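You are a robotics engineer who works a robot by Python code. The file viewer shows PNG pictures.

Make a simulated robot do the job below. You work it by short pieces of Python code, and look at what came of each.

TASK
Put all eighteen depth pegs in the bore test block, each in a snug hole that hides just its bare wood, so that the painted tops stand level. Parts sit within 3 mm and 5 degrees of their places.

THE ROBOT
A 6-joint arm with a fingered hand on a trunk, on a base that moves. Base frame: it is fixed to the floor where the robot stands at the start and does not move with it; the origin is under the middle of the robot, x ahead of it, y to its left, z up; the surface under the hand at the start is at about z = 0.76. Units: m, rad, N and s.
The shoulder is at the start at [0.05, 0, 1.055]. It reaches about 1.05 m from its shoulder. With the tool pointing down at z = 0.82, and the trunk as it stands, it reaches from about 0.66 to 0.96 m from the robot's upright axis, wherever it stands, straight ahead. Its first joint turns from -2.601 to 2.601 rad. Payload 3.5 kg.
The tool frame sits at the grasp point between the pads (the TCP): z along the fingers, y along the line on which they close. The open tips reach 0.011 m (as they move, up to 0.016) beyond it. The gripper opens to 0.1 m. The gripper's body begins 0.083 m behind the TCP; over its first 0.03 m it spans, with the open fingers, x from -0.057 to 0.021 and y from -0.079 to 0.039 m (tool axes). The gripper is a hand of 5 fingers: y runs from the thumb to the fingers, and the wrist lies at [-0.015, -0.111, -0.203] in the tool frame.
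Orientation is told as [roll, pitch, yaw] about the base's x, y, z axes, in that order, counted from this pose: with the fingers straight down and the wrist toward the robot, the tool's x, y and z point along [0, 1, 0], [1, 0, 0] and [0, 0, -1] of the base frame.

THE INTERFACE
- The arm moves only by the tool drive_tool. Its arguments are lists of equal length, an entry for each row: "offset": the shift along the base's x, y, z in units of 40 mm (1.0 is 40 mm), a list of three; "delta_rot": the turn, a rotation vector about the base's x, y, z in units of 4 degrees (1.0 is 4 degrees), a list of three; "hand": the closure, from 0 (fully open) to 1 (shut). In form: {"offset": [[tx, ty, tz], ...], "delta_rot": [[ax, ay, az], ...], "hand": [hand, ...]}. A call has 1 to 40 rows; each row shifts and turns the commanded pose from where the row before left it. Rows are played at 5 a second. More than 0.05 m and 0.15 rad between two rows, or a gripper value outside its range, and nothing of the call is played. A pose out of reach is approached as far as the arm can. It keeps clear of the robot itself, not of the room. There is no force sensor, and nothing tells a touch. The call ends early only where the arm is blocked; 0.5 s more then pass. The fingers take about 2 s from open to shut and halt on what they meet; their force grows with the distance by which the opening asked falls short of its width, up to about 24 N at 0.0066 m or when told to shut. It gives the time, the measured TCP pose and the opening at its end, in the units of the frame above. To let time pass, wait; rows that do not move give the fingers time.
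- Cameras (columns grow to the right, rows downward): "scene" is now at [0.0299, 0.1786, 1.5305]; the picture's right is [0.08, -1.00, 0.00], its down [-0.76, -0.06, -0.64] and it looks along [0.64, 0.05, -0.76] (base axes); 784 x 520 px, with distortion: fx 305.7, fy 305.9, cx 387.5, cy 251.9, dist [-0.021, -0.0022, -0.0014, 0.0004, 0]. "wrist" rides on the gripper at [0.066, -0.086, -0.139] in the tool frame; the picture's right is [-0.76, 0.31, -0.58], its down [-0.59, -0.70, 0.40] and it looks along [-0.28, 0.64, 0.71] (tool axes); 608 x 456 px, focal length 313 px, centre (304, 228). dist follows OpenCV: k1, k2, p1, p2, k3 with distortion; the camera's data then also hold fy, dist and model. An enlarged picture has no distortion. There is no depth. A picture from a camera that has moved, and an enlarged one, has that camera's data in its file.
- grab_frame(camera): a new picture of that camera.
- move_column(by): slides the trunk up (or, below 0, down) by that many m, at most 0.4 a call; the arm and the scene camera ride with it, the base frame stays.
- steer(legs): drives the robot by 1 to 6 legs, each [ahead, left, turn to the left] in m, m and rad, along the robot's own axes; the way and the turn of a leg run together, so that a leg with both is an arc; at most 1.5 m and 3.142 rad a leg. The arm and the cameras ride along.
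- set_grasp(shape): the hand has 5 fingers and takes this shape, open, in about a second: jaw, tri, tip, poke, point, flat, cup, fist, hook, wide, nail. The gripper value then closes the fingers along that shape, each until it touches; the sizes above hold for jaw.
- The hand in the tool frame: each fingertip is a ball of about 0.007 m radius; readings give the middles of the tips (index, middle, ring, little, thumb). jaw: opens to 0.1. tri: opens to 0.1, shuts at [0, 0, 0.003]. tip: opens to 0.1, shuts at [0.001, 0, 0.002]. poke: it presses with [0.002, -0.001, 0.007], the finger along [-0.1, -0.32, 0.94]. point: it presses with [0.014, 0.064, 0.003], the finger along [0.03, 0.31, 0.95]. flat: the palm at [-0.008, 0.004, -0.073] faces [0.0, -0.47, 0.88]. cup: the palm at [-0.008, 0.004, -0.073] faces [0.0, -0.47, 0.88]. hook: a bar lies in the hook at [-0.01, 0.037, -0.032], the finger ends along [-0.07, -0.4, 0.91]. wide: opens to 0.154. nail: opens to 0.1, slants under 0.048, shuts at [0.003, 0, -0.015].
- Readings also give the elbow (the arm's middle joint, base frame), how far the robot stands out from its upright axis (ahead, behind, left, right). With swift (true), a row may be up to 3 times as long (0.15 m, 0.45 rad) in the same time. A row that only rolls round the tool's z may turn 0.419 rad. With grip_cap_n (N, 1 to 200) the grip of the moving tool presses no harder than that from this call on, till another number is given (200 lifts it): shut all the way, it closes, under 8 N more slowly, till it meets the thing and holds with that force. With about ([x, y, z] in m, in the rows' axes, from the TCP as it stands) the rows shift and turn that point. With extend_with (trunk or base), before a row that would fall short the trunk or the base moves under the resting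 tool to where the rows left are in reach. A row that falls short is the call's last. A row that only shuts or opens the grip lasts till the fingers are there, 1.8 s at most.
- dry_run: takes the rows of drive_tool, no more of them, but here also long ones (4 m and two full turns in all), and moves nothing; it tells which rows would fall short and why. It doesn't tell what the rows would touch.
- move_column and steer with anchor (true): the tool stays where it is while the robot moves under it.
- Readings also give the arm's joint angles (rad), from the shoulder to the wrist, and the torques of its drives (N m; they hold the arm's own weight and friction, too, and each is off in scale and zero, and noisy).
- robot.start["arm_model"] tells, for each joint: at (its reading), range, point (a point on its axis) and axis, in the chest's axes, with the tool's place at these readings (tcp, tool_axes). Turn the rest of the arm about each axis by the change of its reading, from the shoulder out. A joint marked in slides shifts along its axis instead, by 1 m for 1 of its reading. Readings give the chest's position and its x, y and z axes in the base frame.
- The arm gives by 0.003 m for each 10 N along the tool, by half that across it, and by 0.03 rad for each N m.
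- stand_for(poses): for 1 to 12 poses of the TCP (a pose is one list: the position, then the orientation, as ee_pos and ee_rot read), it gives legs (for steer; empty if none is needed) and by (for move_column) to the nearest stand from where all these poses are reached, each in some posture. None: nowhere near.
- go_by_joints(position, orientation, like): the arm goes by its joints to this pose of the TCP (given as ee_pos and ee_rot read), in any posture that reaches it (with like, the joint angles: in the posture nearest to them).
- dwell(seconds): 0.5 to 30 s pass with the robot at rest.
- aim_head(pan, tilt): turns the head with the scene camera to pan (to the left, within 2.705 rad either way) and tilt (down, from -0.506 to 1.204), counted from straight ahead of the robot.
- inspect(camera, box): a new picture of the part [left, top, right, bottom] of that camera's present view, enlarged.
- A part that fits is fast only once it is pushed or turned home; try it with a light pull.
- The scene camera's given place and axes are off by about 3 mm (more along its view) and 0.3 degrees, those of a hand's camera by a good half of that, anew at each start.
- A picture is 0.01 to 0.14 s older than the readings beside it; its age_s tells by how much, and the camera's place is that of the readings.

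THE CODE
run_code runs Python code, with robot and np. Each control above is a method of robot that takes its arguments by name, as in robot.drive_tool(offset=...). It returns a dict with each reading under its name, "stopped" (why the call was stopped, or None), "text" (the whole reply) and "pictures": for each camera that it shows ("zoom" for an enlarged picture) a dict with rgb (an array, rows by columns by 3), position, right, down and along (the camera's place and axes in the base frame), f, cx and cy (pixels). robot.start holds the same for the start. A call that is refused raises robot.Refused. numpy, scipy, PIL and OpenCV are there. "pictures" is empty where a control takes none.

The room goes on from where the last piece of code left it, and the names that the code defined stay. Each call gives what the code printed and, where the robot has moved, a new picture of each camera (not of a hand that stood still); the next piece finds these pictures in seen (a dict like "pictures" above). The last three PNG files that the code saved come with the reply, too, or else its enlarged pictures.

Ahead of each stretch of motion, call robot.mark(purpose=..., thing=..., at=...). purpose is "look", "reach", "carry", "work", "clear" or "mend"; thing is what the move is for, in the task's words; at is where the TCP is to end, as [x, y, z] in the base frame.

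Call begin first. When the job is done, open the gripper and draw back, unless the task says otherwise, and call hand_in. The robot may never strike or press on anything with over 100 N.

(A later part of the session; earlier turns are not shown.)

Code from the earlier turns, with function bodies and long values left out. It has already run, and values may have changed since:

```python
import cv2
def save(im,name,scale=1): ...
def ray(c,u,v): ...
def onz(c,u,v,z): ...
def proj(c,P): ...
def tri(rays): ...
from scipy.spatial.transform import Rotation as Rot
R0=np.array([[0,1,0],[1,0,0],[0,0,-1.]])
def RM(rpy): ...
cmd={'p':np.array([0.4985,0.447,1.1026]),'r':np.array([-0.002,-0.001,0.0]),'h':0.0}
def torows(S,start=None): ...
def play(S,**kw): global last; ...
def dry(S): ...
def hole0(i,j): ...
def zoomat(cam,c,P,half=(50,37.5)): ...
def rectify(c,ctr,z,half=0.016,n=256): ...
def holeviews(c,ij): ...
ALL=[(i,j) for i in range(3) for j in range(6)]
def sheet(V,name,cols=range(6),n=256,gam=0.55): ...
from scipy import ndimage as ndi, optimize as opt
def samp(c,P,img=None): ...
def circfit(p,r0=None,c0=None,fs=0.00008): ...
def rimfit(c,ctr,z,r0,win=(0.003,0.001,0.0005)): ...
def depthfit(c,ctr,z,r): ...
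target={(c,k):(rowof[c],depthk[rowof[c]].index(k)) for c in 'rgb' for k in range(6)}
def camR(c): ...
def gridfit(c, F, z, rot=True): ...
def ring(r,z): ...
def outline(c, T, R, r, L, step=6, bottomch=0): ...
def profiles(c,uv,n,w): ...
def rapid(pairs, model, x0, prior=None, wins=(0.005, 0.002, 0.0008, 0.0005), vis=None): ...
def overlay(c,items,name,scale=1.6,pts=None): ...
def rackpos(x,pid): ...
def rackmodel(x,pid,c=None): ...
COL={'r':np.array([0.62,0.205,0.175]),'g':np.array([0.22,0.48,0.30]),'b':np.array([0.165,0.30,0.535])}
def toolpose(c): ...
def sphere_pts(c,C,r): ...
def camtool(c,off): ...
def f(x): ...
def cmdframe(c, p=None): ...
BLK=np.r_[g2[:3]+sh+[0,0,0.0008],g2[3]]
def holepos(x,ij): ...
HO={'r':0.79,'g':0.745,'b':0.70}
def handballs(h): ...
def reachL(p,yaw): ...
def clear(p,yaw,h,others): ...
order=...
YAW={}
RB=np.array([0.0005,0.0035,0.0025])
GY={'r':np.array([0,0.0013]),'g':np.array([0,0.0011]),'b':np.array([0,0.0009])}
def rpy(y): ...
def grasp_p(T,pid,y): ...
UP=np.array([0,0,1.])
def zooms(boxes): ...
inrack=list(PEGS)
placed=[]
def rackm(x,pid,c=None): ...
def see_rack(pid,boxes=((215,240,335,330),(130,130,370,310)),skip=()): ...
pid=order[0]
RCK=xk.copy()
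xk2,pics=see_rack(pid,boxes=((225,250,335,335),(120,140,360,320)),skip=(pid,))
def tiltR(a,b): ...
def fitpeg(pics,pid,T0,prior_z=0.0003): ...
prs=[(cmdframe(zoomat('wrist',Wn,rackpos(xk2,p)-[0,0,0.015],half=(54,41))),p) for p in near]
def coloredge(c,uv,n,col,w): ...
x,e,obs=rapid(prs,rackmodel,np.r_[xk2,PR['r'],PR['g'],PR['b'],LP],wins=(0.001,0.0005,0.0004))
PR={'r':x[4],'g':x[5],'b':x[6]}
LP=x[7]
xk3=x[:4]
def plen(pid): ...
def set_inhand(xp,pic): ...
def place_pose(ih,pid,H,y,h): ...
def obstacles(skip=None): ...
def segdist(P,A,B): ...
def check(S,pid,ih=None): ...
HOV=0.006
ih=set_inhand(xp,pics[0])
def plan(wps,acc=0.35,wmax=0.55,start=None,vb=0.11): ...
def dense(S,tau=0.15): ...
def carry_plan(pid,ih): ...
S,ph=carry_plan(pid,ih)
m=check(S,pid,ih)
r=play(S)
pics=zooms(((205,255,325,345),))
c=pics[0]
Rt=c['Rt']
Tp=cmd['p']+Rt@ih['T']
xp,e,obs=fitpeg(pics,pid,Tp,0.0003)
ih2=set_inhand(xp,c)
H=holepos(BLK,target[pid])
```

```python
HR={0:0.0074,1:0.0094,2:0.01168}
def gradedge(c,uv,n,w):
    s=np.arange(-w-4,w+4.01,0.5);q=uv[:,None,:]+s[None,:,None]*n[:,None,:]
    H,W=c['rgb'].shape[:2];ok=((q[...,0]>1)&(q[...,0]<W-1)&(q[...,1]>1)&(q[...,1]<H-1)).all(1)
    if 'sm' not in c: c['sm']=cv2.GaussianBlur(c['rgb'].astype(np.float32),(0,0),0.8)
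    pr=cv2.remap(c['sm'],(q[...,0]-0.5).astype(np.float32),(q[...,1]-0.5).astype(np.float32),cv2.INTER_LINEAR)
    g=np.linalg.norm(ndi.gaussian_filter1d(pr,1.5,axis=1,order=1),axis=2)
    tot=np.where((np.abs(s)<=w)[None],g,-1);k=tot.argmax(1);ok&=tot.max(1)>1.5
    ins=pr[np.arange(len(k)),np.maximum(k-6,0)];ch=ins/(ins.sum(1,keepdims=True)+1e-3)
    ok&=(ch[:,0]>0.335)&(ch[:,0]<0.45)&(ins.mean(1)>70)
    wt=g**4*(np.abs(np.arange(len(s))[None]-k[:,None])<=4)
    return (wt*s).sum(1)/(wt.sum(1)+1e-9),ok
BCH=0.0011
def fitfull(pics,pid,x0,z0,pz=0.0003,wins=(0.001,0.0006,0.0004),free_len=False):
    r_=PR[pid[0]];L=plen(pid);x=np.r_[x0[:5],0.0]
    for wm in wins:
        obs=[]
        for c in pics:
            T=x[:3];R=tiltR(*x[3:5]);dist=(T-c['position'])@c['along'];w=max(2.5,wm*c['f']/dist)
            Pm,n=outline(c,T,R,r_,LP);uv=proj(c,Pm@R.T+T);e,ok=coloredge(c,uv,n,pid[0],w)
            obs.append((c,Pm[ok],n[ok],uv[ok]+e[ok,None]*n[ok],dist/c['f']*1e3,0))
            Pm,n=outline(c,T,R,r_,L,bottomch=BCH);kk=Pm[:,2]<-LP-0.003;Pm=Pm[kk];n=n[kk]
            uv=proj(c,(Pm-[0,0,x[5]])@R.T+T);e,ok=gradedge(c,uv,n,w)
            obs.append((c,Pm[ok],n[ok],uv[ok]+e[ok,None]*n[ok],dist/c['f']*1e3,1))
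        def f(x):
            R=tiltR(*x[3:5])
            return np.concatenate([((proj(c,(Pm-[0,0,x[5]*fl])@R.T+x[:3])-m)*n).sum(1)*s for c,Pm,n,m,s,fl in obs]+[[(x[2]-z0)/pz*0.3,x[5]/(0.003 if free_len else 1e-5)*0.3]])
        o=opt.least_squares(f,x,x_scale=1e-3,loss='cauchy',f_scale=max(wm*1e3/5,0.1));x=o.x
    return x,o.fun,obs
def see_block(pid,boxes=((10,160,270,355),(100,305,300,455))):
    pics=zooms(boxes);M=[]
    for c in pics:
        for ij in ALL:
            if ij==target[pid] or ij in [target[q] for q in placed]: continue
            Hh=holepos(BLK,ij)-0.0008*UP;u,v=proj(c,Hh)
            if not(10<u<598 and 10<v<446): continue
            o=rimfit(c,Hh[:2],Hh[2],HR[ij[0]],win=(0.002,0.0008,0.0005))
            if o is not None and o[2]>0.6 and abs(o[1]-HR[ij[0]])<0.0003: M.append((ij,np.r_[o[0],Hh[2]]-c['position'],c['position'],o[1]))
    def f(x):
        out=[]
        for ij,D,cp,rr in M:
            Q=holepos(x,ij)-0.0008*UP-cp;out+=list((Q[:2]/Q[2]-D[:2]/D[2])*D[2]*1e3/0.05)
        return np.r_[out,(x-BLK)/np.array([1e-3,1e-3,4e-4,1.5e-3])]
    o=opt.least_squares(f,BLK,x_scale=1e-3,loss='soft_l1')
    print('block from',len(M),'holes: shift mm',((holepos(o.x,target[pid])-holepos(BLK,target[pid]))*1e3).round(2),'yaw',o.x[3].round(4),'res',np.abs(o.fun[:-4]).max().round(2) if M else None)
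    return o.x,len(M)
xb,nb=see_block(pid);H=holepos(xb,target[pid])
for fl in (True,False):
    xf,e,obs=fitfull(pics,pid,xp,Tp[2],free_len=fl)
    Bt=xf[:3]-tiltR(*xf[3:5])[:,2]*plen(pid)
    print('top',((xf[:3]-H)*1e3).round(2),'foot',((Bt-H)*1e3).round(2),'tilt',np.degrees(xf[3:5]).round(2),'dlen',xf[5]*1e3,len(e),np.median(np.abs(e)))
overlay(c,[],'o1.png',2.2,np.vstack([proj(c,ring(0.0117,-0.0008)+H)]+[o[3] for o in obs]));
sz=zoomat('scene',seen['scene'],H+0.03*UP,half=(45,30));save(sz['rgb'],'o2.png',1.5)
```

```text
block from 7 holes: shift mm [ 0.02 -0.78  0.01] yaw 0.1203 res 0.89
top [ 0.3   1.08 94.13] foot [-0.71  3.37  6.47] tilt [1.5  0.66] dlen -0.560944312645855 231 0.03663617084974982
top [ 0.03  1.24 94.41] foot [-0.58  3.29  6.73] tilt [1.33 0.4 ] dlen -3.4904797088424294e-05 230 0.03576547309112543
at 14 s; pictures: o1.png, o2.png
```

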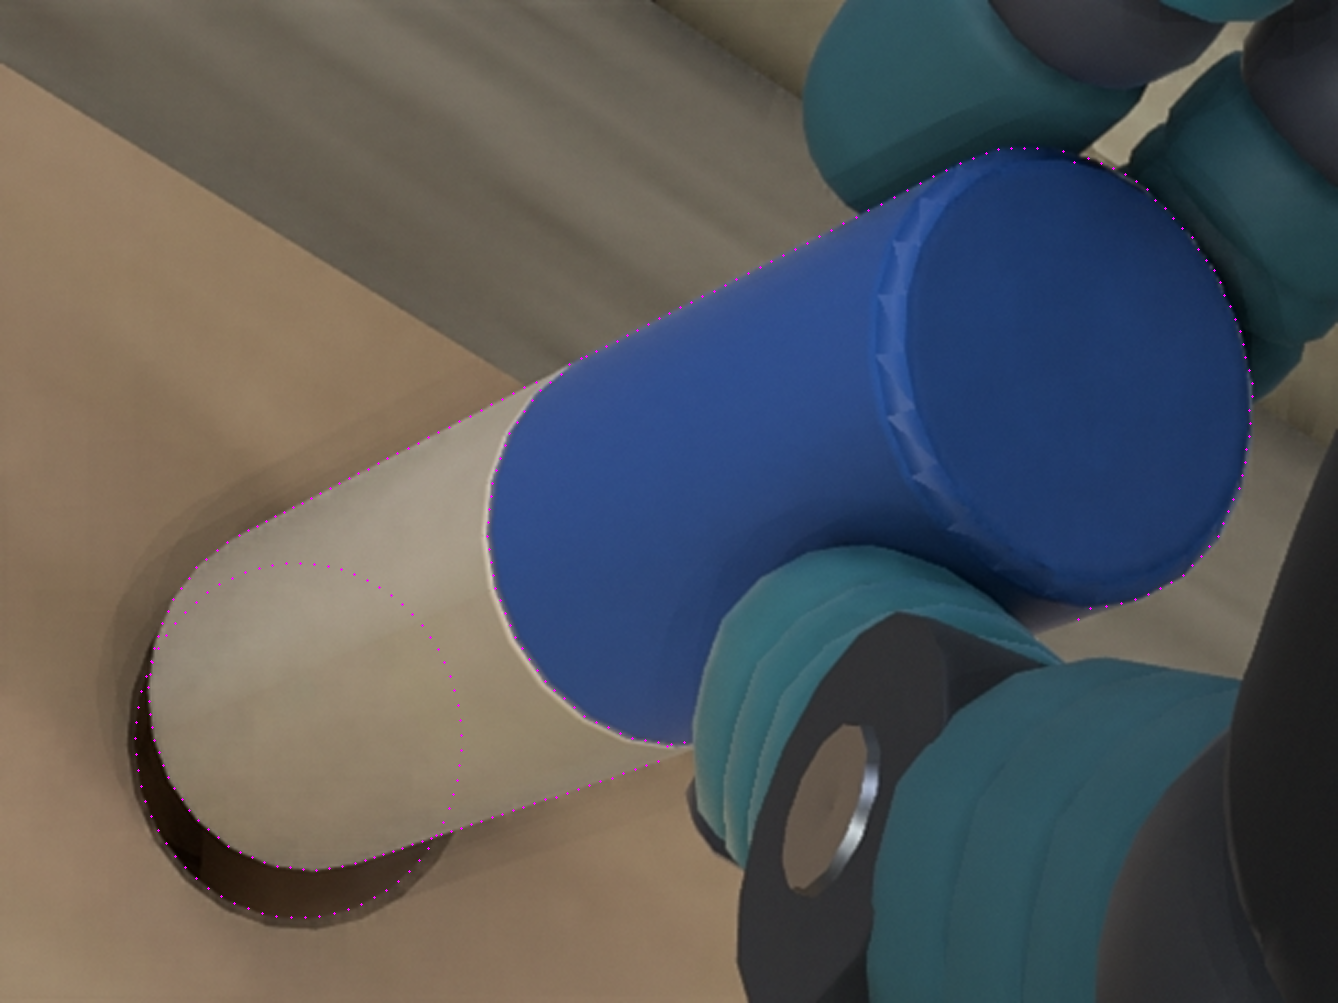

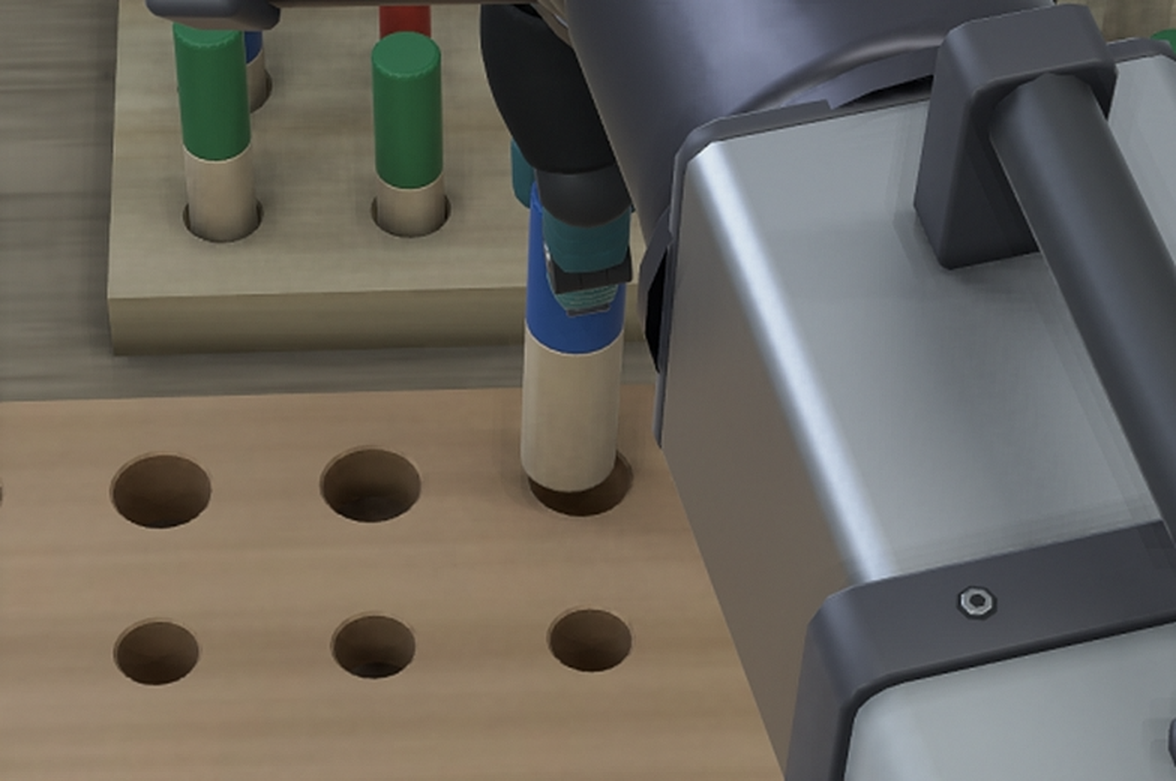

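```python
BCH=0.0015
def measure_held(pid,ih,show=True):
    pics=zooms(((205,255,325,345),));c=pics[0];Tp=cmd['p']+c['Rt']@ih['T']
    xp,e,obs=fitpeg(pics,pid,Tp,0.0003)
    xf,e,obs=fitfull(pics,pid,xp,Tp[2])
    return xf,pics,obs,len(e),np.median(np.abs(e))
def corrected(xf,pid,H,h,c):
    # commanded pose that sets the peg upright with its foot h over H
    a=tiltR(*xf[3:5])[:,2];dR=Rot.from_rotvec(np.cross(a,UP)).as_matrix()
    p=H+(h+plen(pid))*UP-dR@(xf[:3]-cmd['p'])
    return p,Rot.from_matrix(dR@RM(cmd['r'])@R0.T).as_euler('xyz')
def report(xf,pid,H):
    Bt=xf[:3]-tiltR(*xf[3:5])[:,2]*plen(pid)
    print('foot mm',((Bt-H)*1e3).round(2),'top',((xf[:3]-H)*1e3).round(2),'tilt deg',np.degrees(xf[3:5]).round(2));return Bt-H
xf,e,obs=fitfull(pics,pid,xp,Tp[2]);report(xf,pid,H);ih=set_inhand(xf,c)
p,rr=corrected(xf,pid,H,0.002,c)
S=plan([(p,rr,1,0.03,0)]);print(S.round(4))
r=play(S)
xf,pics,obs,n_,md=measure_held(pid,ih);xb,nb=see_block(pid);H=holepos(xb,target[pid]);report(xf,pid,H);print(n_,md,set_inhand(xf,pics[0]),ih)
overlay(pics[0],[],'o1.png',1.6,np.vstack([proj(pics[0],ring(0.0117,-0.0008)+H)]+[o[3] for o in obs]));
sz=zoomat('scene',seen['scene'],H+0.03*UP,half=(45,30));save(sz['rgb'],'o2.png',1.2)
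```

```text
foot mm [-0.68  3.35  6.56] top [ 0.21  1.13 94.22] tilt deg [1.45 0.58]
[[ 0.7369  0.2158  0.903  -0.0096  0.0078  0.0897  1.    ]
 [ 0.7368  0.2151  0.9008 -0.0227  0.0039  0.0896  1.    ]]
t 14.8 rows 2 stopped None pos [0.7387, 0.2156, 0.9001] err mm [ 1.9  0.5 -0.7] rot err [ 0.006 -0.002 -0.004] open 0.0165
block from 6 holes: shift mm [-0.19 -0.55  0.49] yaw 0.1198 res 0.9
foot mm [ 0.21 -0.05  1.52] top [ 0.19 -0.23 89.22] tilt deg [ 0.11 -0.02]
228 0.03547771101210723 {'T': array([ 0.00102104,  0.00022965, -0.0068846 ]), 'a': array([-0.02218467, -0.00261993, -0.99975046])} {'T': array([ 0.00101398,  0.00024705, -0.00688121]), 'a': array([-0.02160208, -0.00254927, -0.9997634 ])}
at 15 s; pictures: scene, wrist, o1.png, o2.png
```

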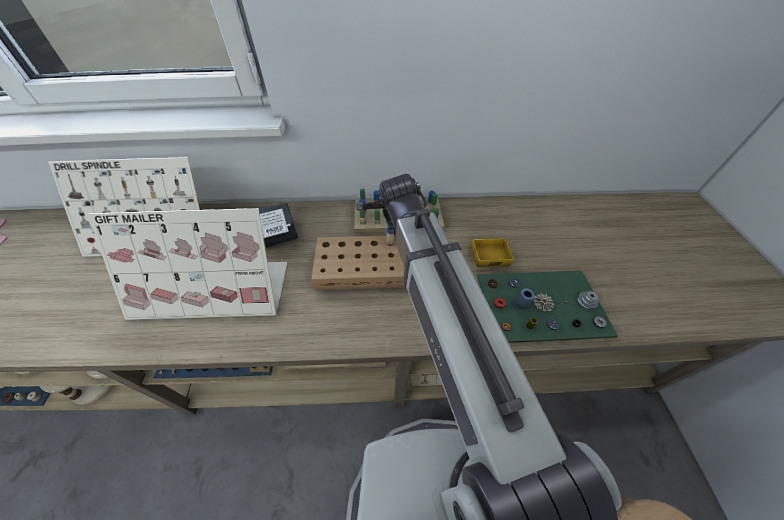

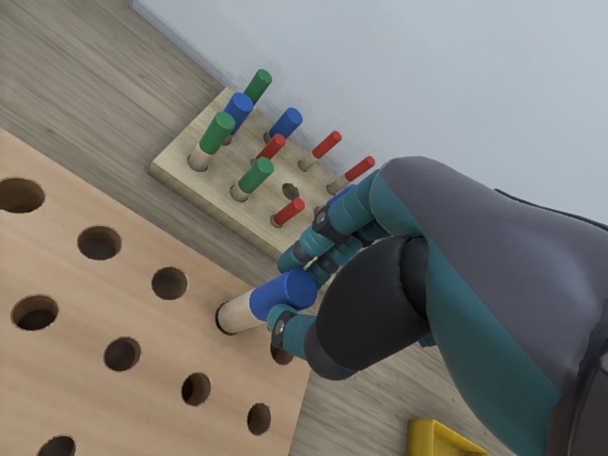

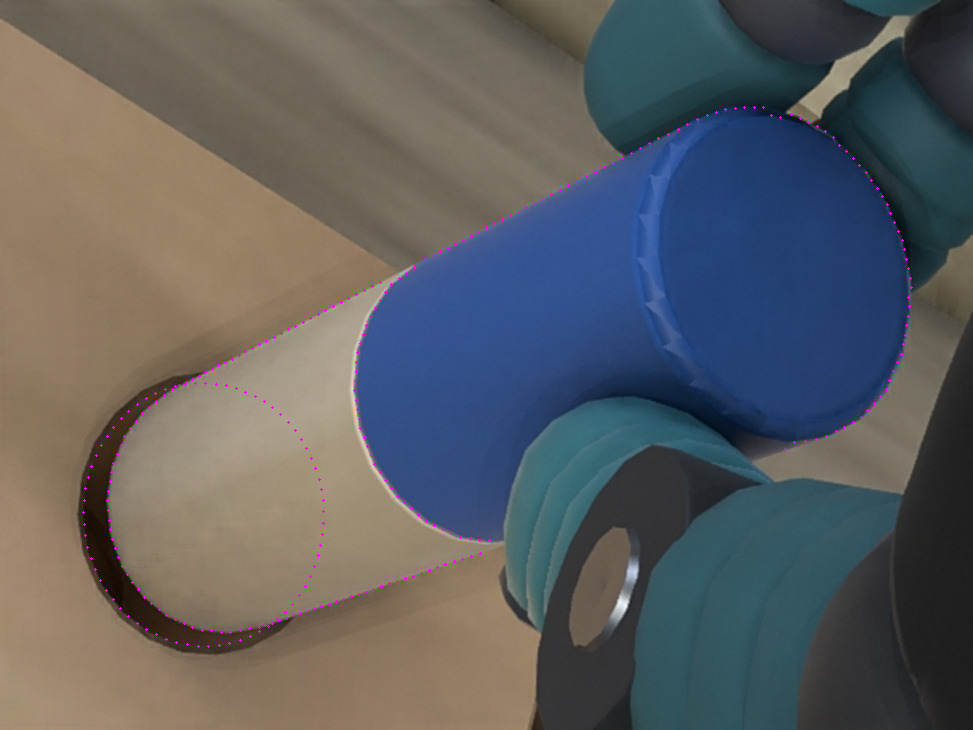

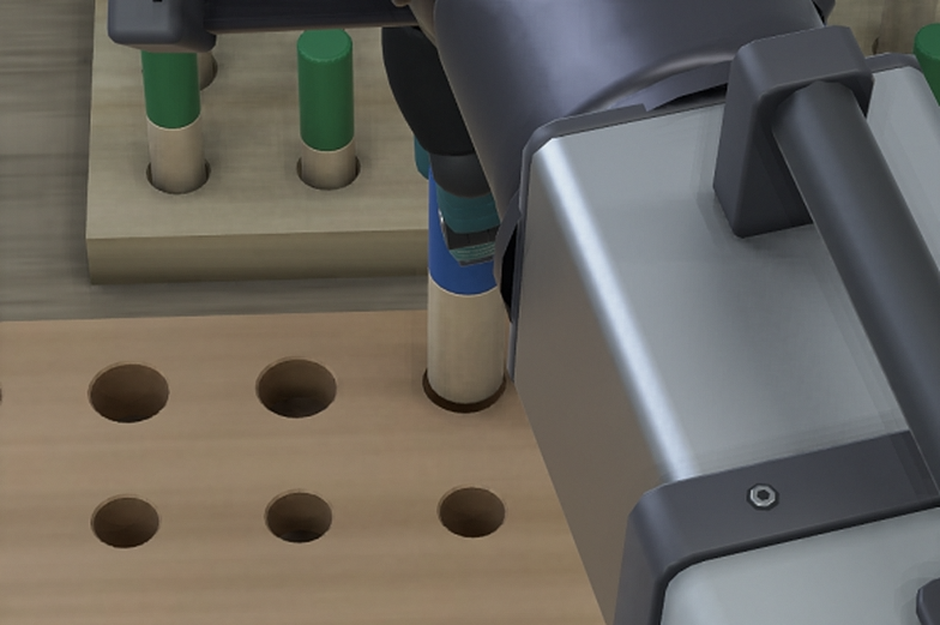

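```python
def bare(pid): return plen(pid)-LP
ih=set_inhand(xf,pics[0])
p,rr=corrected(xf,pid,H,-bare(pid)+0.0002,pics[0])
S=plan([(p+[0,0,bare(pid)-0.005],rr,1,0.03,0),(p+0.004*UP,rr,1,0.06,0),(p,rr,1,0.025,0)])
r=play(S)
def check_seated(pid,ih):
    pics=zooms(((205,255,325,345),));c=pics[0];Tp=cmd['p']+c['Rt']@ih['T']
    xp,e,obs=fitpeg(pics,pid,Tp,0.001)
    return xp,pics,obs
xp,pics,obs=check_seated(pid,ih);xb,nb=see_block(pid,boxes=((0,170,260,365),(60,305,300,455)));H=holepos(xb,target[pid])
print('top over block mm',((xp[:3]-H)*1e3).round(2),'tilt',np.degrees(xp[3:]).round(2),set_inhand(xp,pics[0]))
overlay(pics[0],[],'o1.png',1.6,np.vstack([proj(pics[0],ring(0.0117,-0.0008)+H)]+[o[4] for o in obs]));
```

```text
t 16.3 rows 6 stopped None pos [0.738, 0.2146, 0.8517] err mm [ 1.4 -0.8  0.2] rot err [ 0.005 -0.004 -0.004] open 0.0165
block from 6 holes: shift mm [ 0.55  0.41 -0.42] yaw 0.1197 res 0.48
top over block mm [-0.66 -1.06 40.71] tilt [0.85 0.01] {'T': array([ 0.00093064,  0.00031864, -0.00678621]), 'a': array([-0.03603903, -0.0012102 , -0.99934965])}
at 16 s; pictures: scene, wrist, o1.png
```

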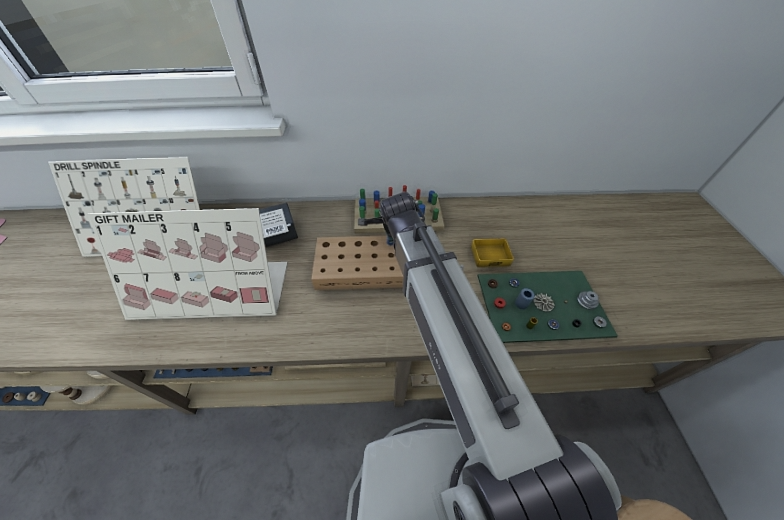

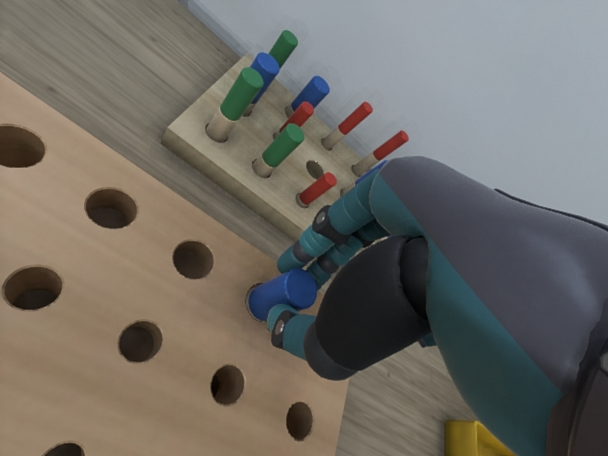

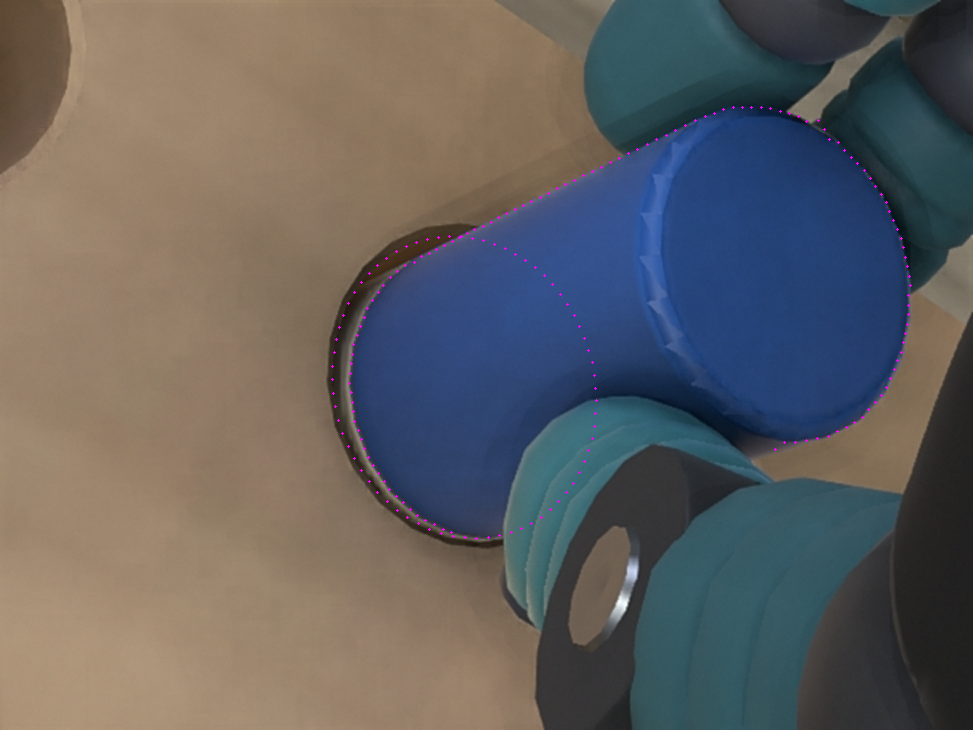

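```python
NAME={'r':'red','g':'green','b':'blue'}
def nm(pid): return '%s depth peg, %d mm bare'%(NAME[pid[0]],18+6*pid[1])
BLKS=[];RCKS=[]
def release(pid):
    robot.mark(purpose='clear',thing=nm(pid),at=cmd['p'].tolist())
    r=play(np.r_[cmd['p'],cmd['r'],HO[pid[0]]][None]);placed.append(pid)
    pics=zooms(((205,255,325,345),));xb,nb=see_block(pid,boxes=((0,170,260,365),(60,305,300,455)));H=holepos(xb,target[pid])
    xp,e,obs=fitpeg(pics,pid,H+LP*UP,0.003)
    print('released: top over block mm',((xp[:3]-H)*1e3).round(2),'tilt',np.degrees(xp[3:]).round(2),len(e),np.median(np.abs(e)).round(3))
    return xp[2]-H[2],pics[0]
def reach_plan(pid):
    y=YAW[pid][0];pg=grasp_p(rackpos(RCK,pid),pid,y);p0=cmd['p'];h=HO[pid[0]]
    z0=p0[2]+0.042
    z1=max([pg[2]+0.042]+[t_[2]+0.030 for t_,r_ in obstacles(pid) if segdist(t_[:2],p0[:2],pg[:2])<0.075 and t_[0]>0.8])
    return plan([(np.r_[p0[:2],z0],cmd['r'],cmd['h'],0.12,0.02),(np.r_[pg[:2],z1],rpy(y),h,0.2,0.02),(pg+0.02*UP,rpy(y),h,0.09,0),(pg,rpy(y),h,0.06,0)],vb=0.09),pg
def reach(pid):
    S,pg=reach_plan(pid);m=check(S,None)
    assert m[0]>0.002 and m[1]>0.483 and m[2]<0.809,m
    robot.mark(purpose='reach',thing=nm(pid),at=pg.tolist())
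    r=play(S);assert r['stopped'] is None
    xk,pics=see_rack(pid,boxes=((225,250,335,335),(120,140,360,320),(130,300,400,456)))
    c=pics[0];T=rackpos(xk,pid);print('peg top in tool mm',(c['Rt'].T@(T-cmd['p'])*1e3).round(2))
    return xk,pics
BLK[:2]+=0.0
hz,c=release(pid)
pid=order[1]
GY['g']=np.array([0.0004,0.0002]);GY['r']=np.array([0.0004,0.0004])
xk,pics=reach(pid)
overlay(pics[0],[rackm(xk,p)[:4] for p in inrack],'o1.png');
```

```text
t 17.9 rows 1 stopped None pos [0.738, 0.2146, 0.8519] err mm [ 1.4 -0.8  0.4] rot err [ 0.005 -0.004 -0.004] open 0.0297
block from 6 holes: shift mm [ 0.44  0.35 -0.61] yaw 0.1197 res 0.77
released: top over block mm [-0.41  0.   39.98] tilt [0.01 0.29] 129 0.035
clear hand 3.6 peg 1000.0 mm, reach 0.540..0.706
t 21.1 rows 14 stopped None pos [0.9351, 0.0762, 0.8481] err mm [ 0.5 -1.3 -1.2] rot err [-0.    -0.005  0.002] open 0.0259
rack shift mm [0.18 1.2  0.  ] yaw 0.1217 n 663 med 0.068 tool rpy [-0.0007  0.0005  0.0921]
peg top in tool mm [ 1.57  0.48 -6.51]
at 21 s; pictures: scene, wrist, o1.png
```

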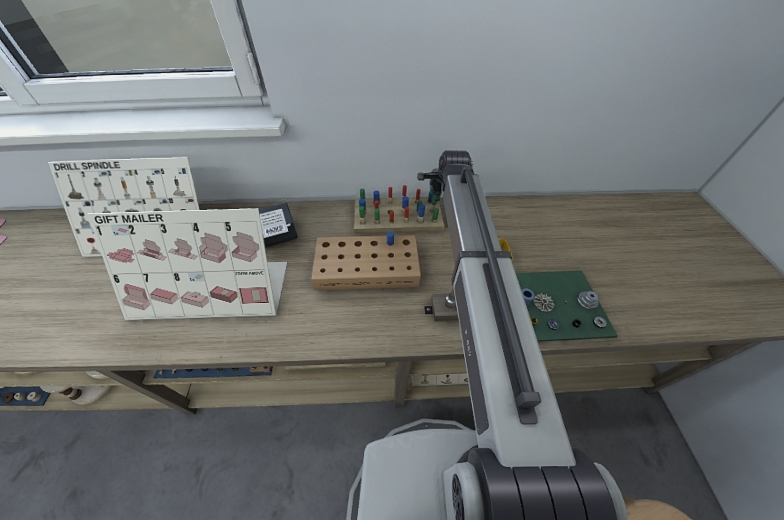

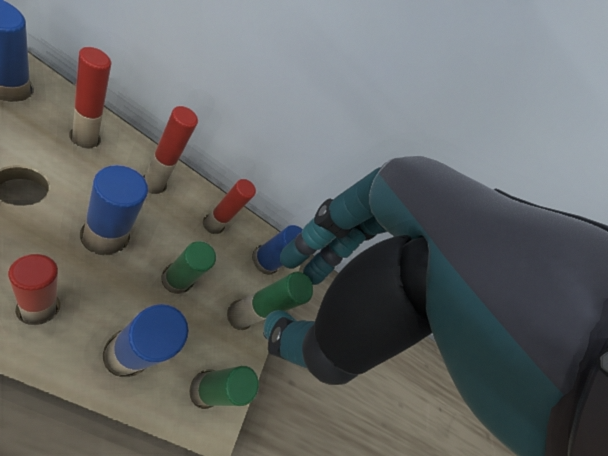

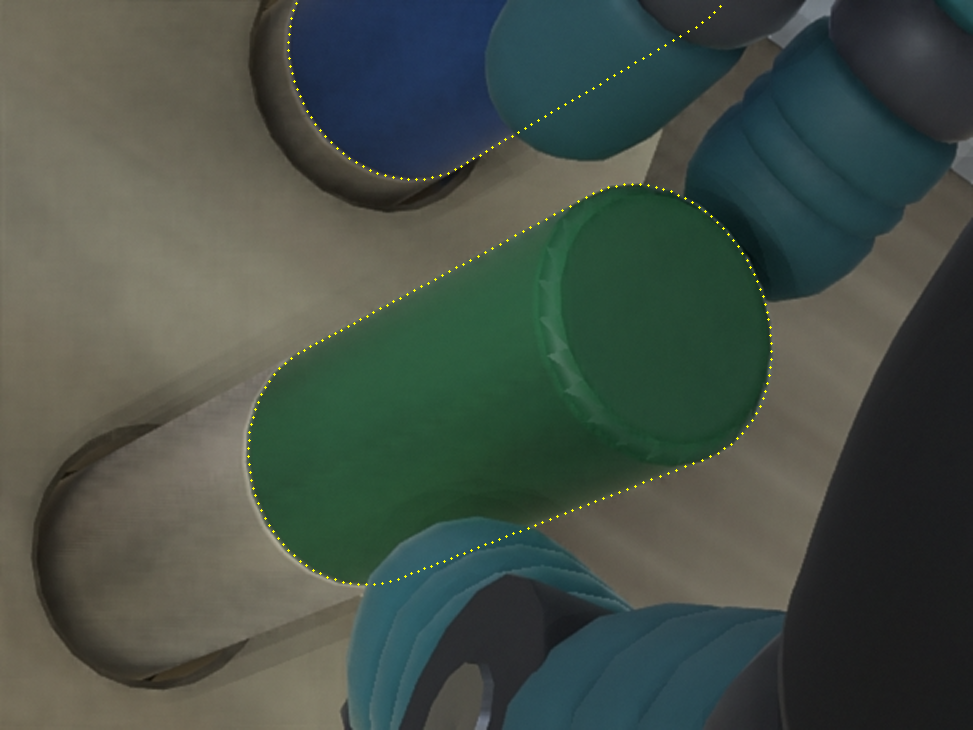

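```python
RCK0=RCK.copy()
RCKS=[rackpos(xk3,('b',5))-rackpos(RCK0,('b',5))]
RELAX={'r':[],'g':[],'b':[np.array([-0.024,0.005,0])]}
HOV=0.005
def grip(pid,xk):
    global RCK
    T=rackpos(xk,pid);RCKS.append(T-rackpos(RCK0,pid));RCK=RCK0+np.r_[np.mean(RCKS[-6:],0),0]
    pg=grasp_p(T,pid,YAW[pid][0]);d=pg-cmd['p'];rows=[];p=cmd['p'].copy()
    assert np.linalg.norm(d)<0.004,d
    if np.linalg.norm(d[:2])>0.0008:
        p[:2]=pg[:2];rows.append(np.r_[p,cmd['r'],cmd['h']])
    rows.append(np.r_[p,cmd['r'],1.0])
    r=play(np.array(rows),grip_cap_n=6);print(r['fingertips'][0],r['fingertips'][1],r['fingertips'][4])
    pics=zooms(((225,250,335,335),));xp,e,obs=fitpeg(pics,pid,T,0.0003);ih=set_inhand(xp,pics[0])
    print('gripped: top in tool',(ih['T']*1e3).round(2),'axis',ih['a'].round(3),len(e),np.median(np.abs(e)).round(3))
    assert abs(r['opening']-(2*PR[pid[0]]-0.006))<0.004 and len(e)>50
    return ih
def carry(pid,ih):
    rl=RELAX[pid[0]][-3:] or [v for q in RELAX.values() for v in q]
    ihp=dict(T=ih['T'],a=ih['a']+np.mean(rl,0));ihp['a']/=np.linalg.norm(ihp['a'])
    S,ph=carry_plan(pid,ihp);m=check(S,pid,ihp);assert m[0]>0.006 and m[1]>0.483 and m[2]<0.809,m
    robot.mark(purpose='carry',thing=nm(pid),at=(ph-(HOV+bare(pid))*UP).tolist())
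    r=play(S);inrack.remove(pid);assert r['stopped'] is None
    return look_held(pid,ih,True)
def look_held(pid,ih,learn=False):
    xf,pics,obs,n_,md=measure_held(pid,ih);xb,nb=see_block(pid);H=holepos(xb,target[pid]);d=report(xf,pid,H)
    ih2=set_inhand(xf,pics[0]);print('held: top in tool',(ih2['T']*1e3).round(2),'axis',ih2['a'].round(3),n_,round(md,3))
    if learn: RELAX[pid[0]].append((ih2['a']-ih['a'])*[1,1,0])
    im=overlay(pics[0],[],None,1.25,np.vstack([proj(pics[0],ring(HR[target[pid][0]],-0.0008)+H)]+[o[3] for o in obs]));save(im,'held.png')
    return dict(xf=xf,H=H,ih=ih2,d=d,n=n_,md=md,nb=nb,c=pics[0])
ih=grip(pid,xk)
st=carry(pid,ih)
```

```text
t 22.8 rows 2 stopped None pos [0.9377, 0.0782, 0.8496] err mm [ 2.9 -0.5  0.3] rot err [-0.    -0.005  0.002] open 0.0122
[0.008, 0.0128, 0.0035] [-0.0085, 0.014, 0.0035] [0.0003, -0.0129, 0.0033]
gripped: top in tool [-0.88  3.26 -6.53] axis [-0.015  0.058 -0.998] 125 0.039
clear hand 16.3 peg 16.9 mm, reach 0.580..0.709
t 27.3 rows 20 stopped None pos [0.6614, 0.4095, 0.9038] err mm [ 0.6 -0.7 -0.1] rot err [ 0.002  0.001 -0.001] open 0.0119
block from 4 holes: shift mm [ 0.62 -0.28  0.34] yaw 0.1182 res 0.42
foot mm [ 2.05 -3.78  5.62] top [-1.79  0.32 93.13] tilt deg [-2.68 -2.51]
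held: top in tool [-0.77  2.13 -7.38] axis [ 0.011  0.02  -1.   ] 204 0.025
at 27 s; pictures: scene, wrist, held.png
```

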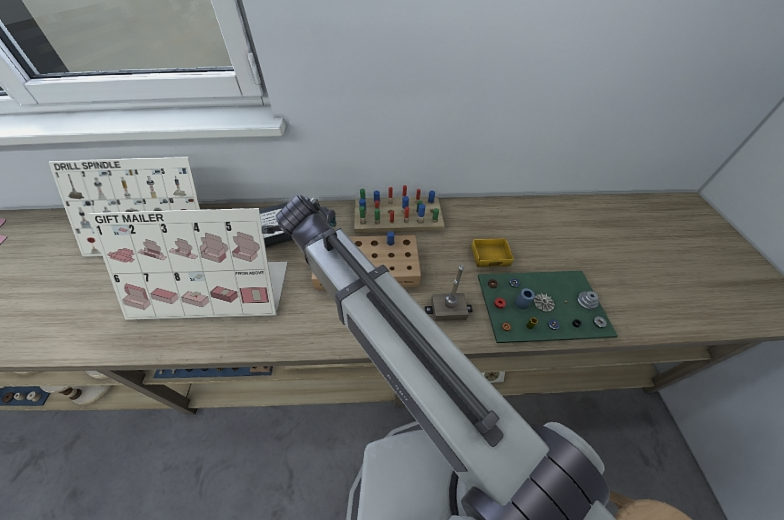

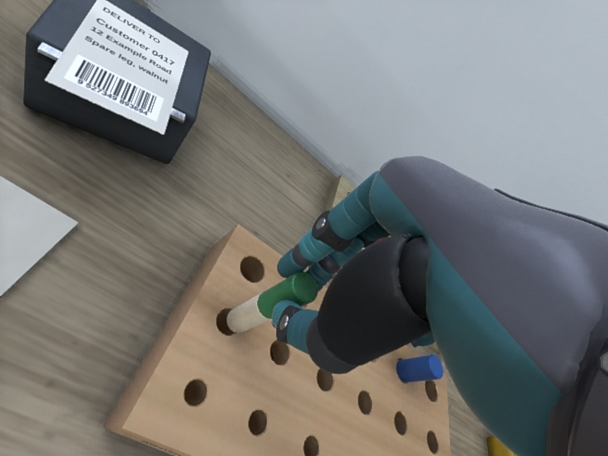

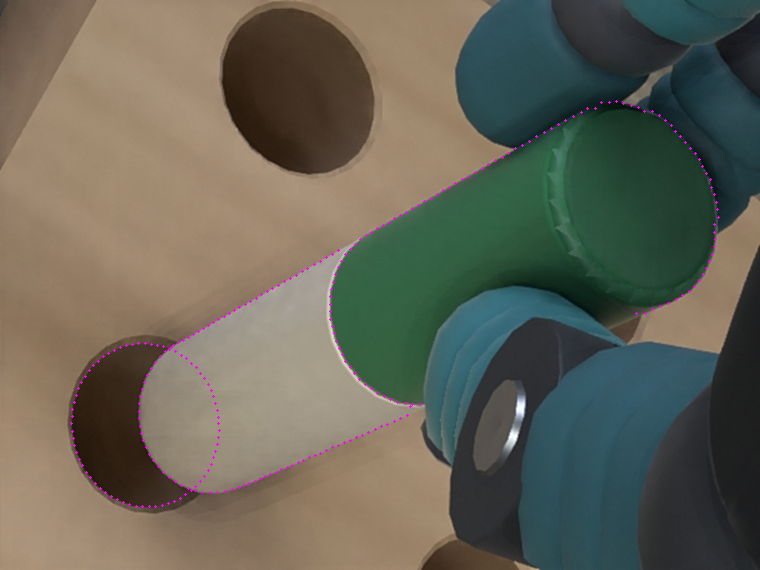

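```python
PR={'r':0.00695,'g':0.00898,'b':0.01125};LP=0.0399
GY['g']=np.array([-0.0003,0.0014]);GY['r']=np.array([0.0,0.002]);GY['b']=np.array([0.0004,0.0003])
def to_mouth(pid,st):
    p,rr=corrected(st['xf'],pid,st['H'],0.002,None)
    r=play(plan([(p,rr,1,0.03,0)]))
    return look_held(pid,st['ih'])
def insert(pid,st):
    assert st['n']>120 and st['md']<0.08 and st['nb']>=1,(st['n'],st['md'],st['nb'])
    p,rr=corrected(st['xf'],pid,st['H'],-bare(pid)+0.0000,None);b_=bare(pid)
    hm=min(0.002,st['d'][2]-0.0005)
    S=plan([(p+(b_+hm)*UP,rr,1,0.02,0),(p+(b_-0.003)*UP,rr,1,0.02,0),(p+0.004*UP,rr,1,0.06,0),(p,rr,1,0.025,0)])
    r=play(S);assert r['stopped'] is None
    xp,pics,obs=check_seated(pid,st['ih']);xb,nb=see_block(pid,boxes=((0,170,260,365),(60,305,300,455)));H=holepos(xb,target[pid])
    ih=set_inhand(xp,pics[0])
    print('in: top over block mm',((xp[:3]-H)*1e3).round(2),'tilt',np.degrees(xp[3:]).round(2),'in tool',(ih['T']*1e3).round(2))
    im=overlay(pics[0],[],None,1.25,np.vstack([proj(pics[0],ring(HR[target[pid][0]],-0.0008)+H)]+[o[4] for o in obs]));save(im,'in.png')
    return xp[:3]-H
st['ih']['T'][2]=-0.0066
st=look_held(pid,st['ih'])
st=to_mouth(pid,st)
if np.linalg.norm(st['d'][:2])<0.0012: d=insert(pid,st)
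```

```text
block from 4 holes: shift mm [ 0.62 -0.28  0.33] yaw 0.1182 res 0.45
foot mm [ 2.54 -4.09  4.64] top [-1.14 -0.09 92.37] tilt deg [-2.61 -2.4 ]
held: top in tool [-1.21  2.69 -6.56] axis [ 0.01   0.022 -1.   ] 204 0.024
t 28.0 rows 2 stopped None pos [0.6628, 0.4103, 0.9015] err mm [ 1.1 -0.3 -0. ] rot err [-0.004  0.002 -0.   ] open 0.0119
block from 4 holes: shift mm [-0.39  0.24  0.51] yaw 0.1204 res 1.14
foot mm [ 0.86 -1.08  1.84] top [ 1.02 -0.46 89.74] tilt deg [-0.4  0.1]
held: top in tool [-1.18  2.69 -6.57] axis [ 0.012  0.022 -1.   ] 204 0.026
at 28 s; pictures: scene, wrist, held.png
```

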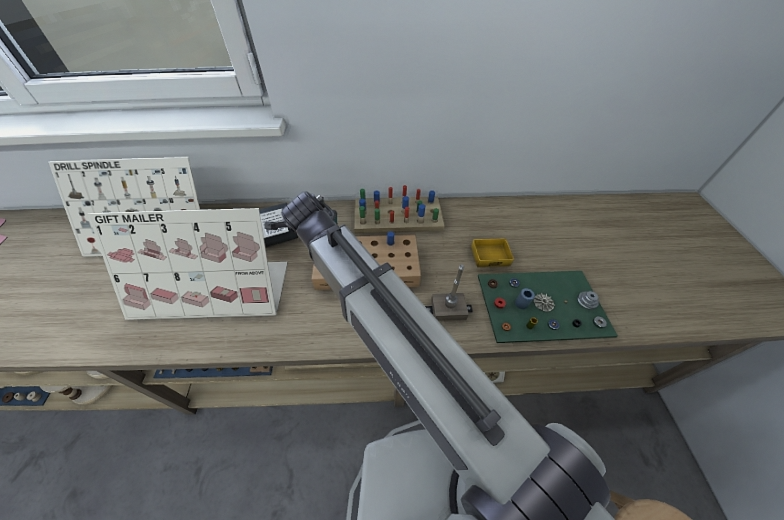

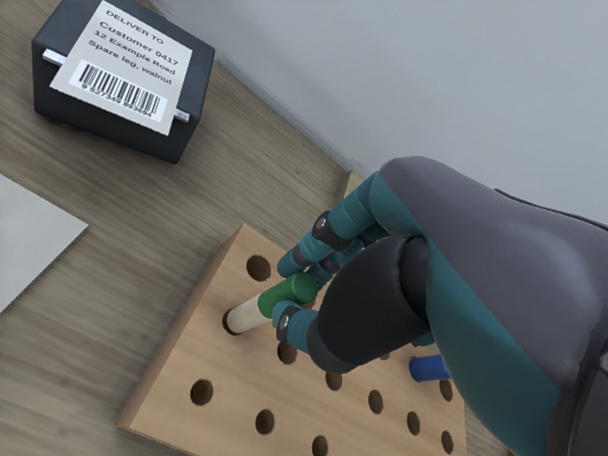

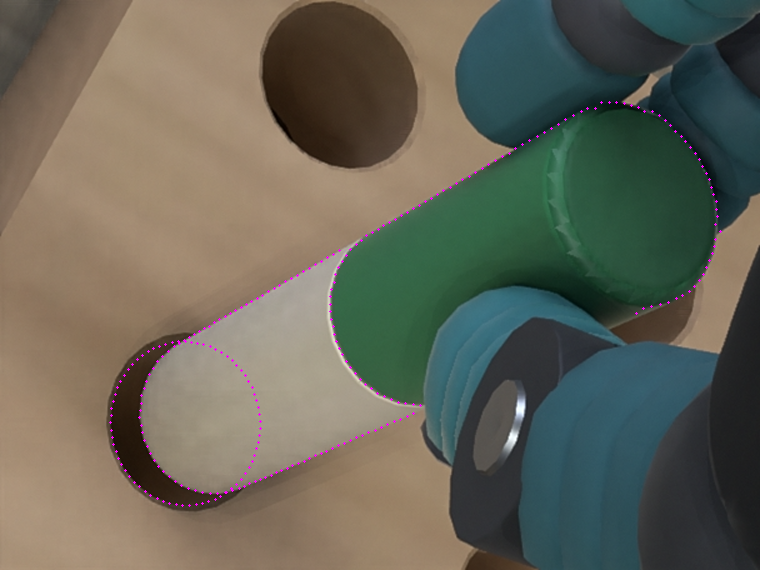

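```python
d=insert(pid,st)
assert d[2]<LP+0.002
hz,c=release(pid);assert abs(hz-LP)<0.0015
pid=order[2]
xk,pics=reach(pid)
overlay(pics[0],[rackm(xk,p)[:4] for p in inrack],'o1.png',1.25);
```

```text
t 29.9 rows 7 stopped None pos [0.6615, 0.4103, 0.8527] err mm [ 0.9 -0.8  1. ] rot err [-0.002  0.    -0.002] open 0.0131
block from 1 holes: shift mm [-0.1  -0.22  0.01] yaw 0.1184 res 0.01
in: top over block mm [ 0.05  0.58 40.41] tilt [-0.5   0.21] in tool [-1.08  3.03 -6.58]
t 31.6 rows 1 stopped None pos [0.6613, 0.4103, 0.8527] err mm [ 0.7 -0.8  1. ] rot err [-0.001  0.002  0.   ] open 0.0257
block from 1 holes: shift mm [ 0.02 -0.26  0.02] yaw 0.1183 res 0.01
released: top over block mm [ 1.35 -0.75 38.88] tilt [0.22 0.61] 110 0.043
clear hand 3.0 peg 1000.0 mm, reach 0.578..0.764
t 35.6 rows 18 stopped None pos [0.973, 0.1829, 0.8497] err mm [ 2.2 -1.5  0.5] rot err [-0.002  0.     0.   ] open 0.0225
rack shift mm [ 0.29  0.59 -0.29] yaw 0.1203 n 418 med 0.08 tool rpy [-0.0024  0.0044 -0.2608]
peg top in tool mm [ 0.63  2.1  -6.22]
at 36 s; pictures: scene, wrist, in.png, o1.png
```

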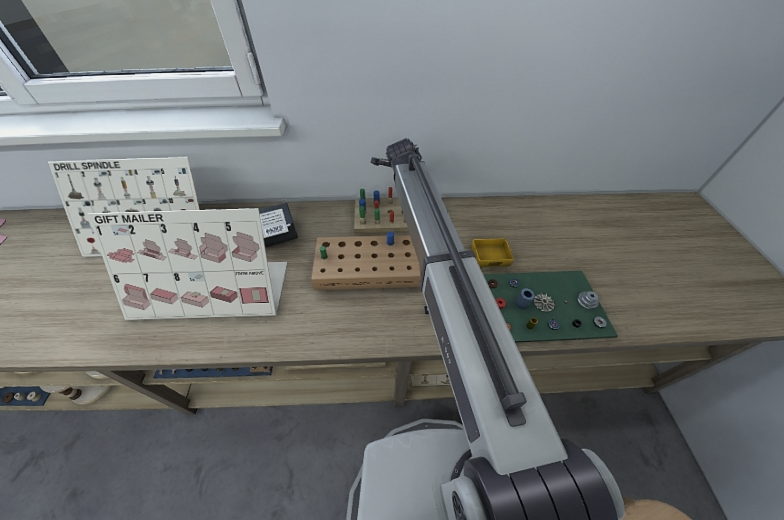

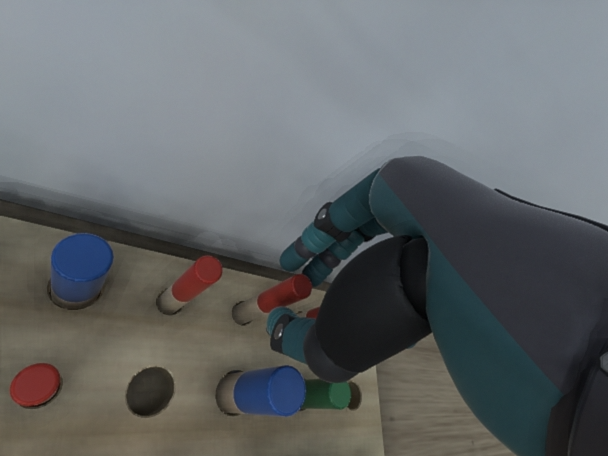

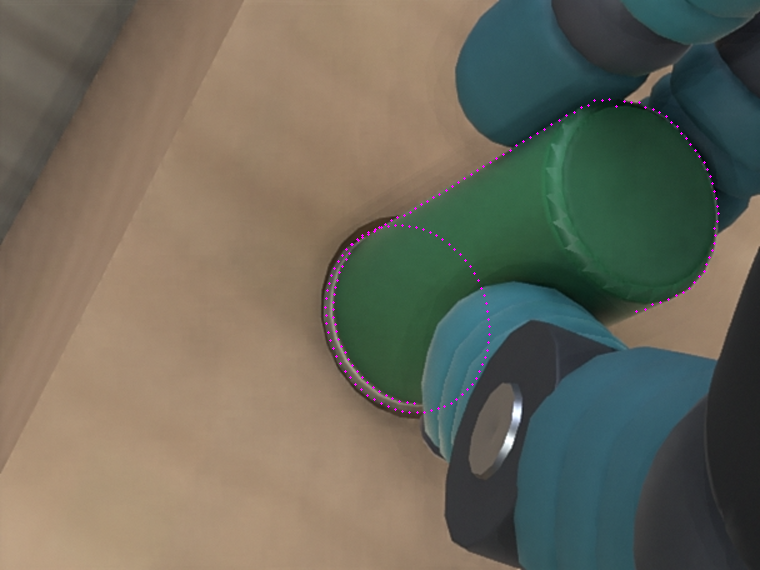

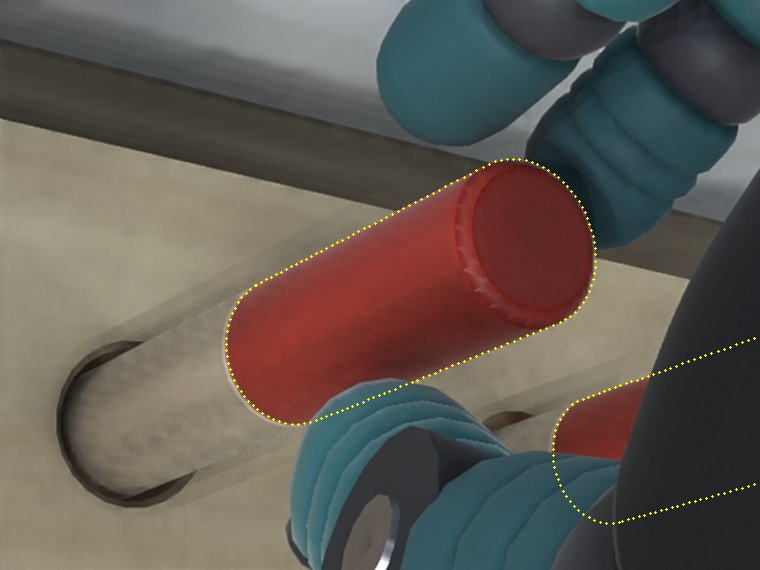

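```python
PR['g']=0.00896
DATA=[]
def carry(pid,ih):
    a=ih['a']*[0.4,0.4,1];ihp=dict(T=ih['T'],a=a/np.linalg.norm(a))
    S,ph=carry_plan(pid,ihp);m=check(S,pid,ihp);assert m[0]>0.006 and m[1]>0.483 and m[2]<0.809,m
    robot.mark(purpose='carry',thing=nm(pid),at=(ph-(HOV+bare(pid))*UP).tolist())
    r=play(S);inrack.remove(pid);assert r['stopped'] is None
    st=look_held(pid,ih);DATA.append((pid,ih,st['ih']));return st
ih=grip(pid,xk)
st=carry(pid,ih)
```

```text
t 36.9 rows 1 stopped None pos [0.9729, 0.1829, 0.8498] err mm [ 2.1 -1.5  0.6] rot err [-0.002  0.     0.   ] open 0.0117
[0.0085, 0.0093, 0.0027] [-0.0083, 0.0107, 0.0036] [-0.0002, -0.0148, 0.0028]
gripped: top in tool [ 0.25 -0.65 -6.19] axis [-0.021 -0.039 -0.999] 82 0.032
clear hand 13.1 peg 18.0 mm, reach 0.492..0.768
t 41.2 rows 19 stopped None pos [0.6403, 0.204, 0.9052] err mm [ 2.4 -0.7  0.6] rot err [-0.001 -0.002 -0.005] open 0.0099
block from 8 holes: shift mm [-0.45 -0.09 -0.5 ] yaw 0.1194 res 1.25
foot mm [ 0.63 -1.12  5.56] top [ 1.99 -0.52 93.44] tilt deg [-0.39  0.89]
held: top in tool [ 0.62  0.94 -6.26] axis [ 0.004 -0.01  -1.   ] 181 0.027
at 41 s; pictures: scene, wrist, held.png
```

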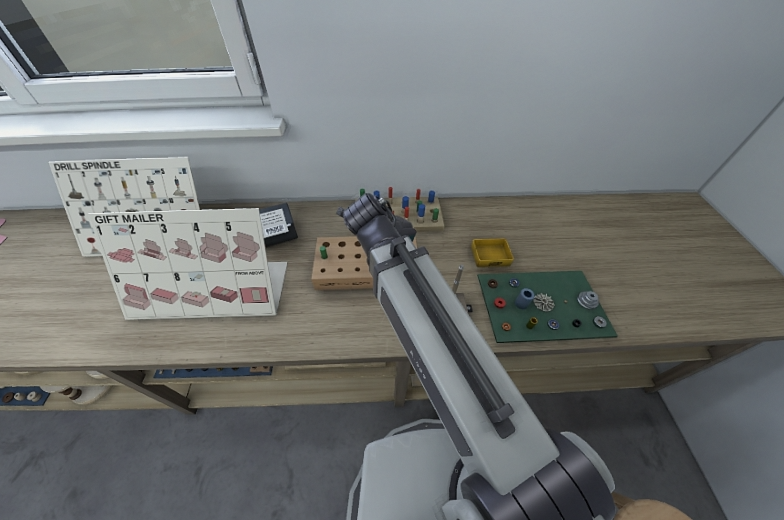

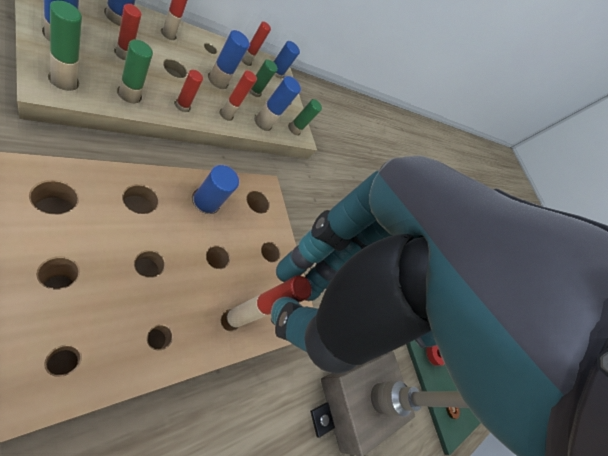

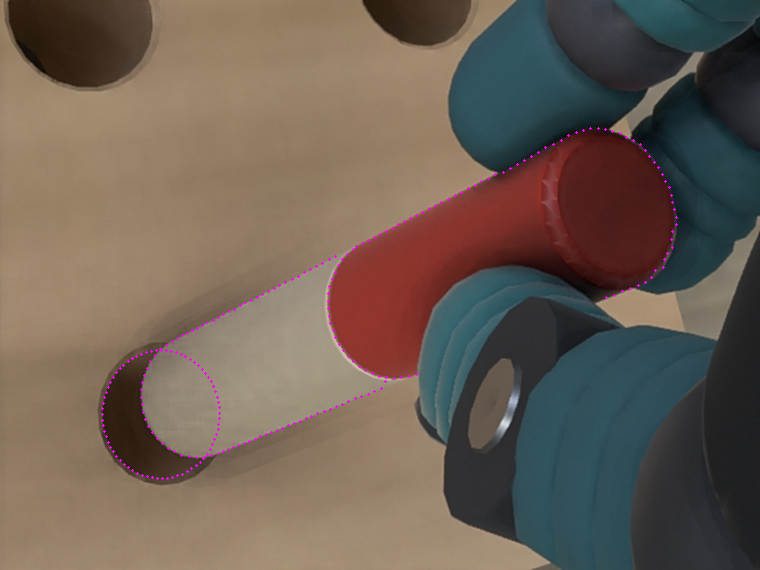

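```python
GY['r']=np.array([0.0004,0.001]);GY['g']=np.array([-0.0003,0.0012])
d=insert(pid,st)
assert d[2]<LP+0.002
hz,c=release(pid);assert abs(hz-LP)<0.002
pid=order[3]
xk,pics=reach(pid)
overlay(pics[0],[rackm(xk,p)[:4] for p in inrack],'o1.png',1.25);
```

```text
t 43.2 rows 8 stopped None pos [0.6369, 0.2047, 0.8521] err mm [ 0.9 -0.6  1. ] rot err [ 0.003 -0.002 -0.004] open 0.0063
block from 7 holes: shift mm [ 0.34 -0.37 -0.5 ] yaw 0.1182 res 0.97
in: top over block mm [-1.12  0.05 39.7 ] tilt [ 0.28 -0.69] in tool [ 0.26  0.83 -6.06]
t 44.9 rows 1 stopped None pos [0.6368, 0.2047, 0.8522] err mm [ 0.8 -0.6  1.1] rot err [ 0.003 -0.002 -0.004] open 0.021
block from 7 holes: shift mm [ 0.46 -0.39 -0.56] yaw 0.1181 res 0.84
released: top over block mm [ 0.69 -0.33 39.35] tilt [0.28 0.02] 106 0.04
clear hand 3.6 peg 1000.0 mm, reach 0.488..0.664
t 48.2 rows 14 stopped None pos [0.8801, 0.1207, 0.8429] err mm [ 1.  -1.6 -0.2] rot err [-0.002  0.    -0.002] open 0.0284
rack shift mm [ 0.15 -0.31 -0.31] yaw 0.1195 n 671 med 0.092 tool rpy [-0.0036  0.0046 -0.3494]
peg top in tool mm [ 0.14  0.52 -6.19]
at 48 s; pictures: scene, wrist, in.png, o1.png
```

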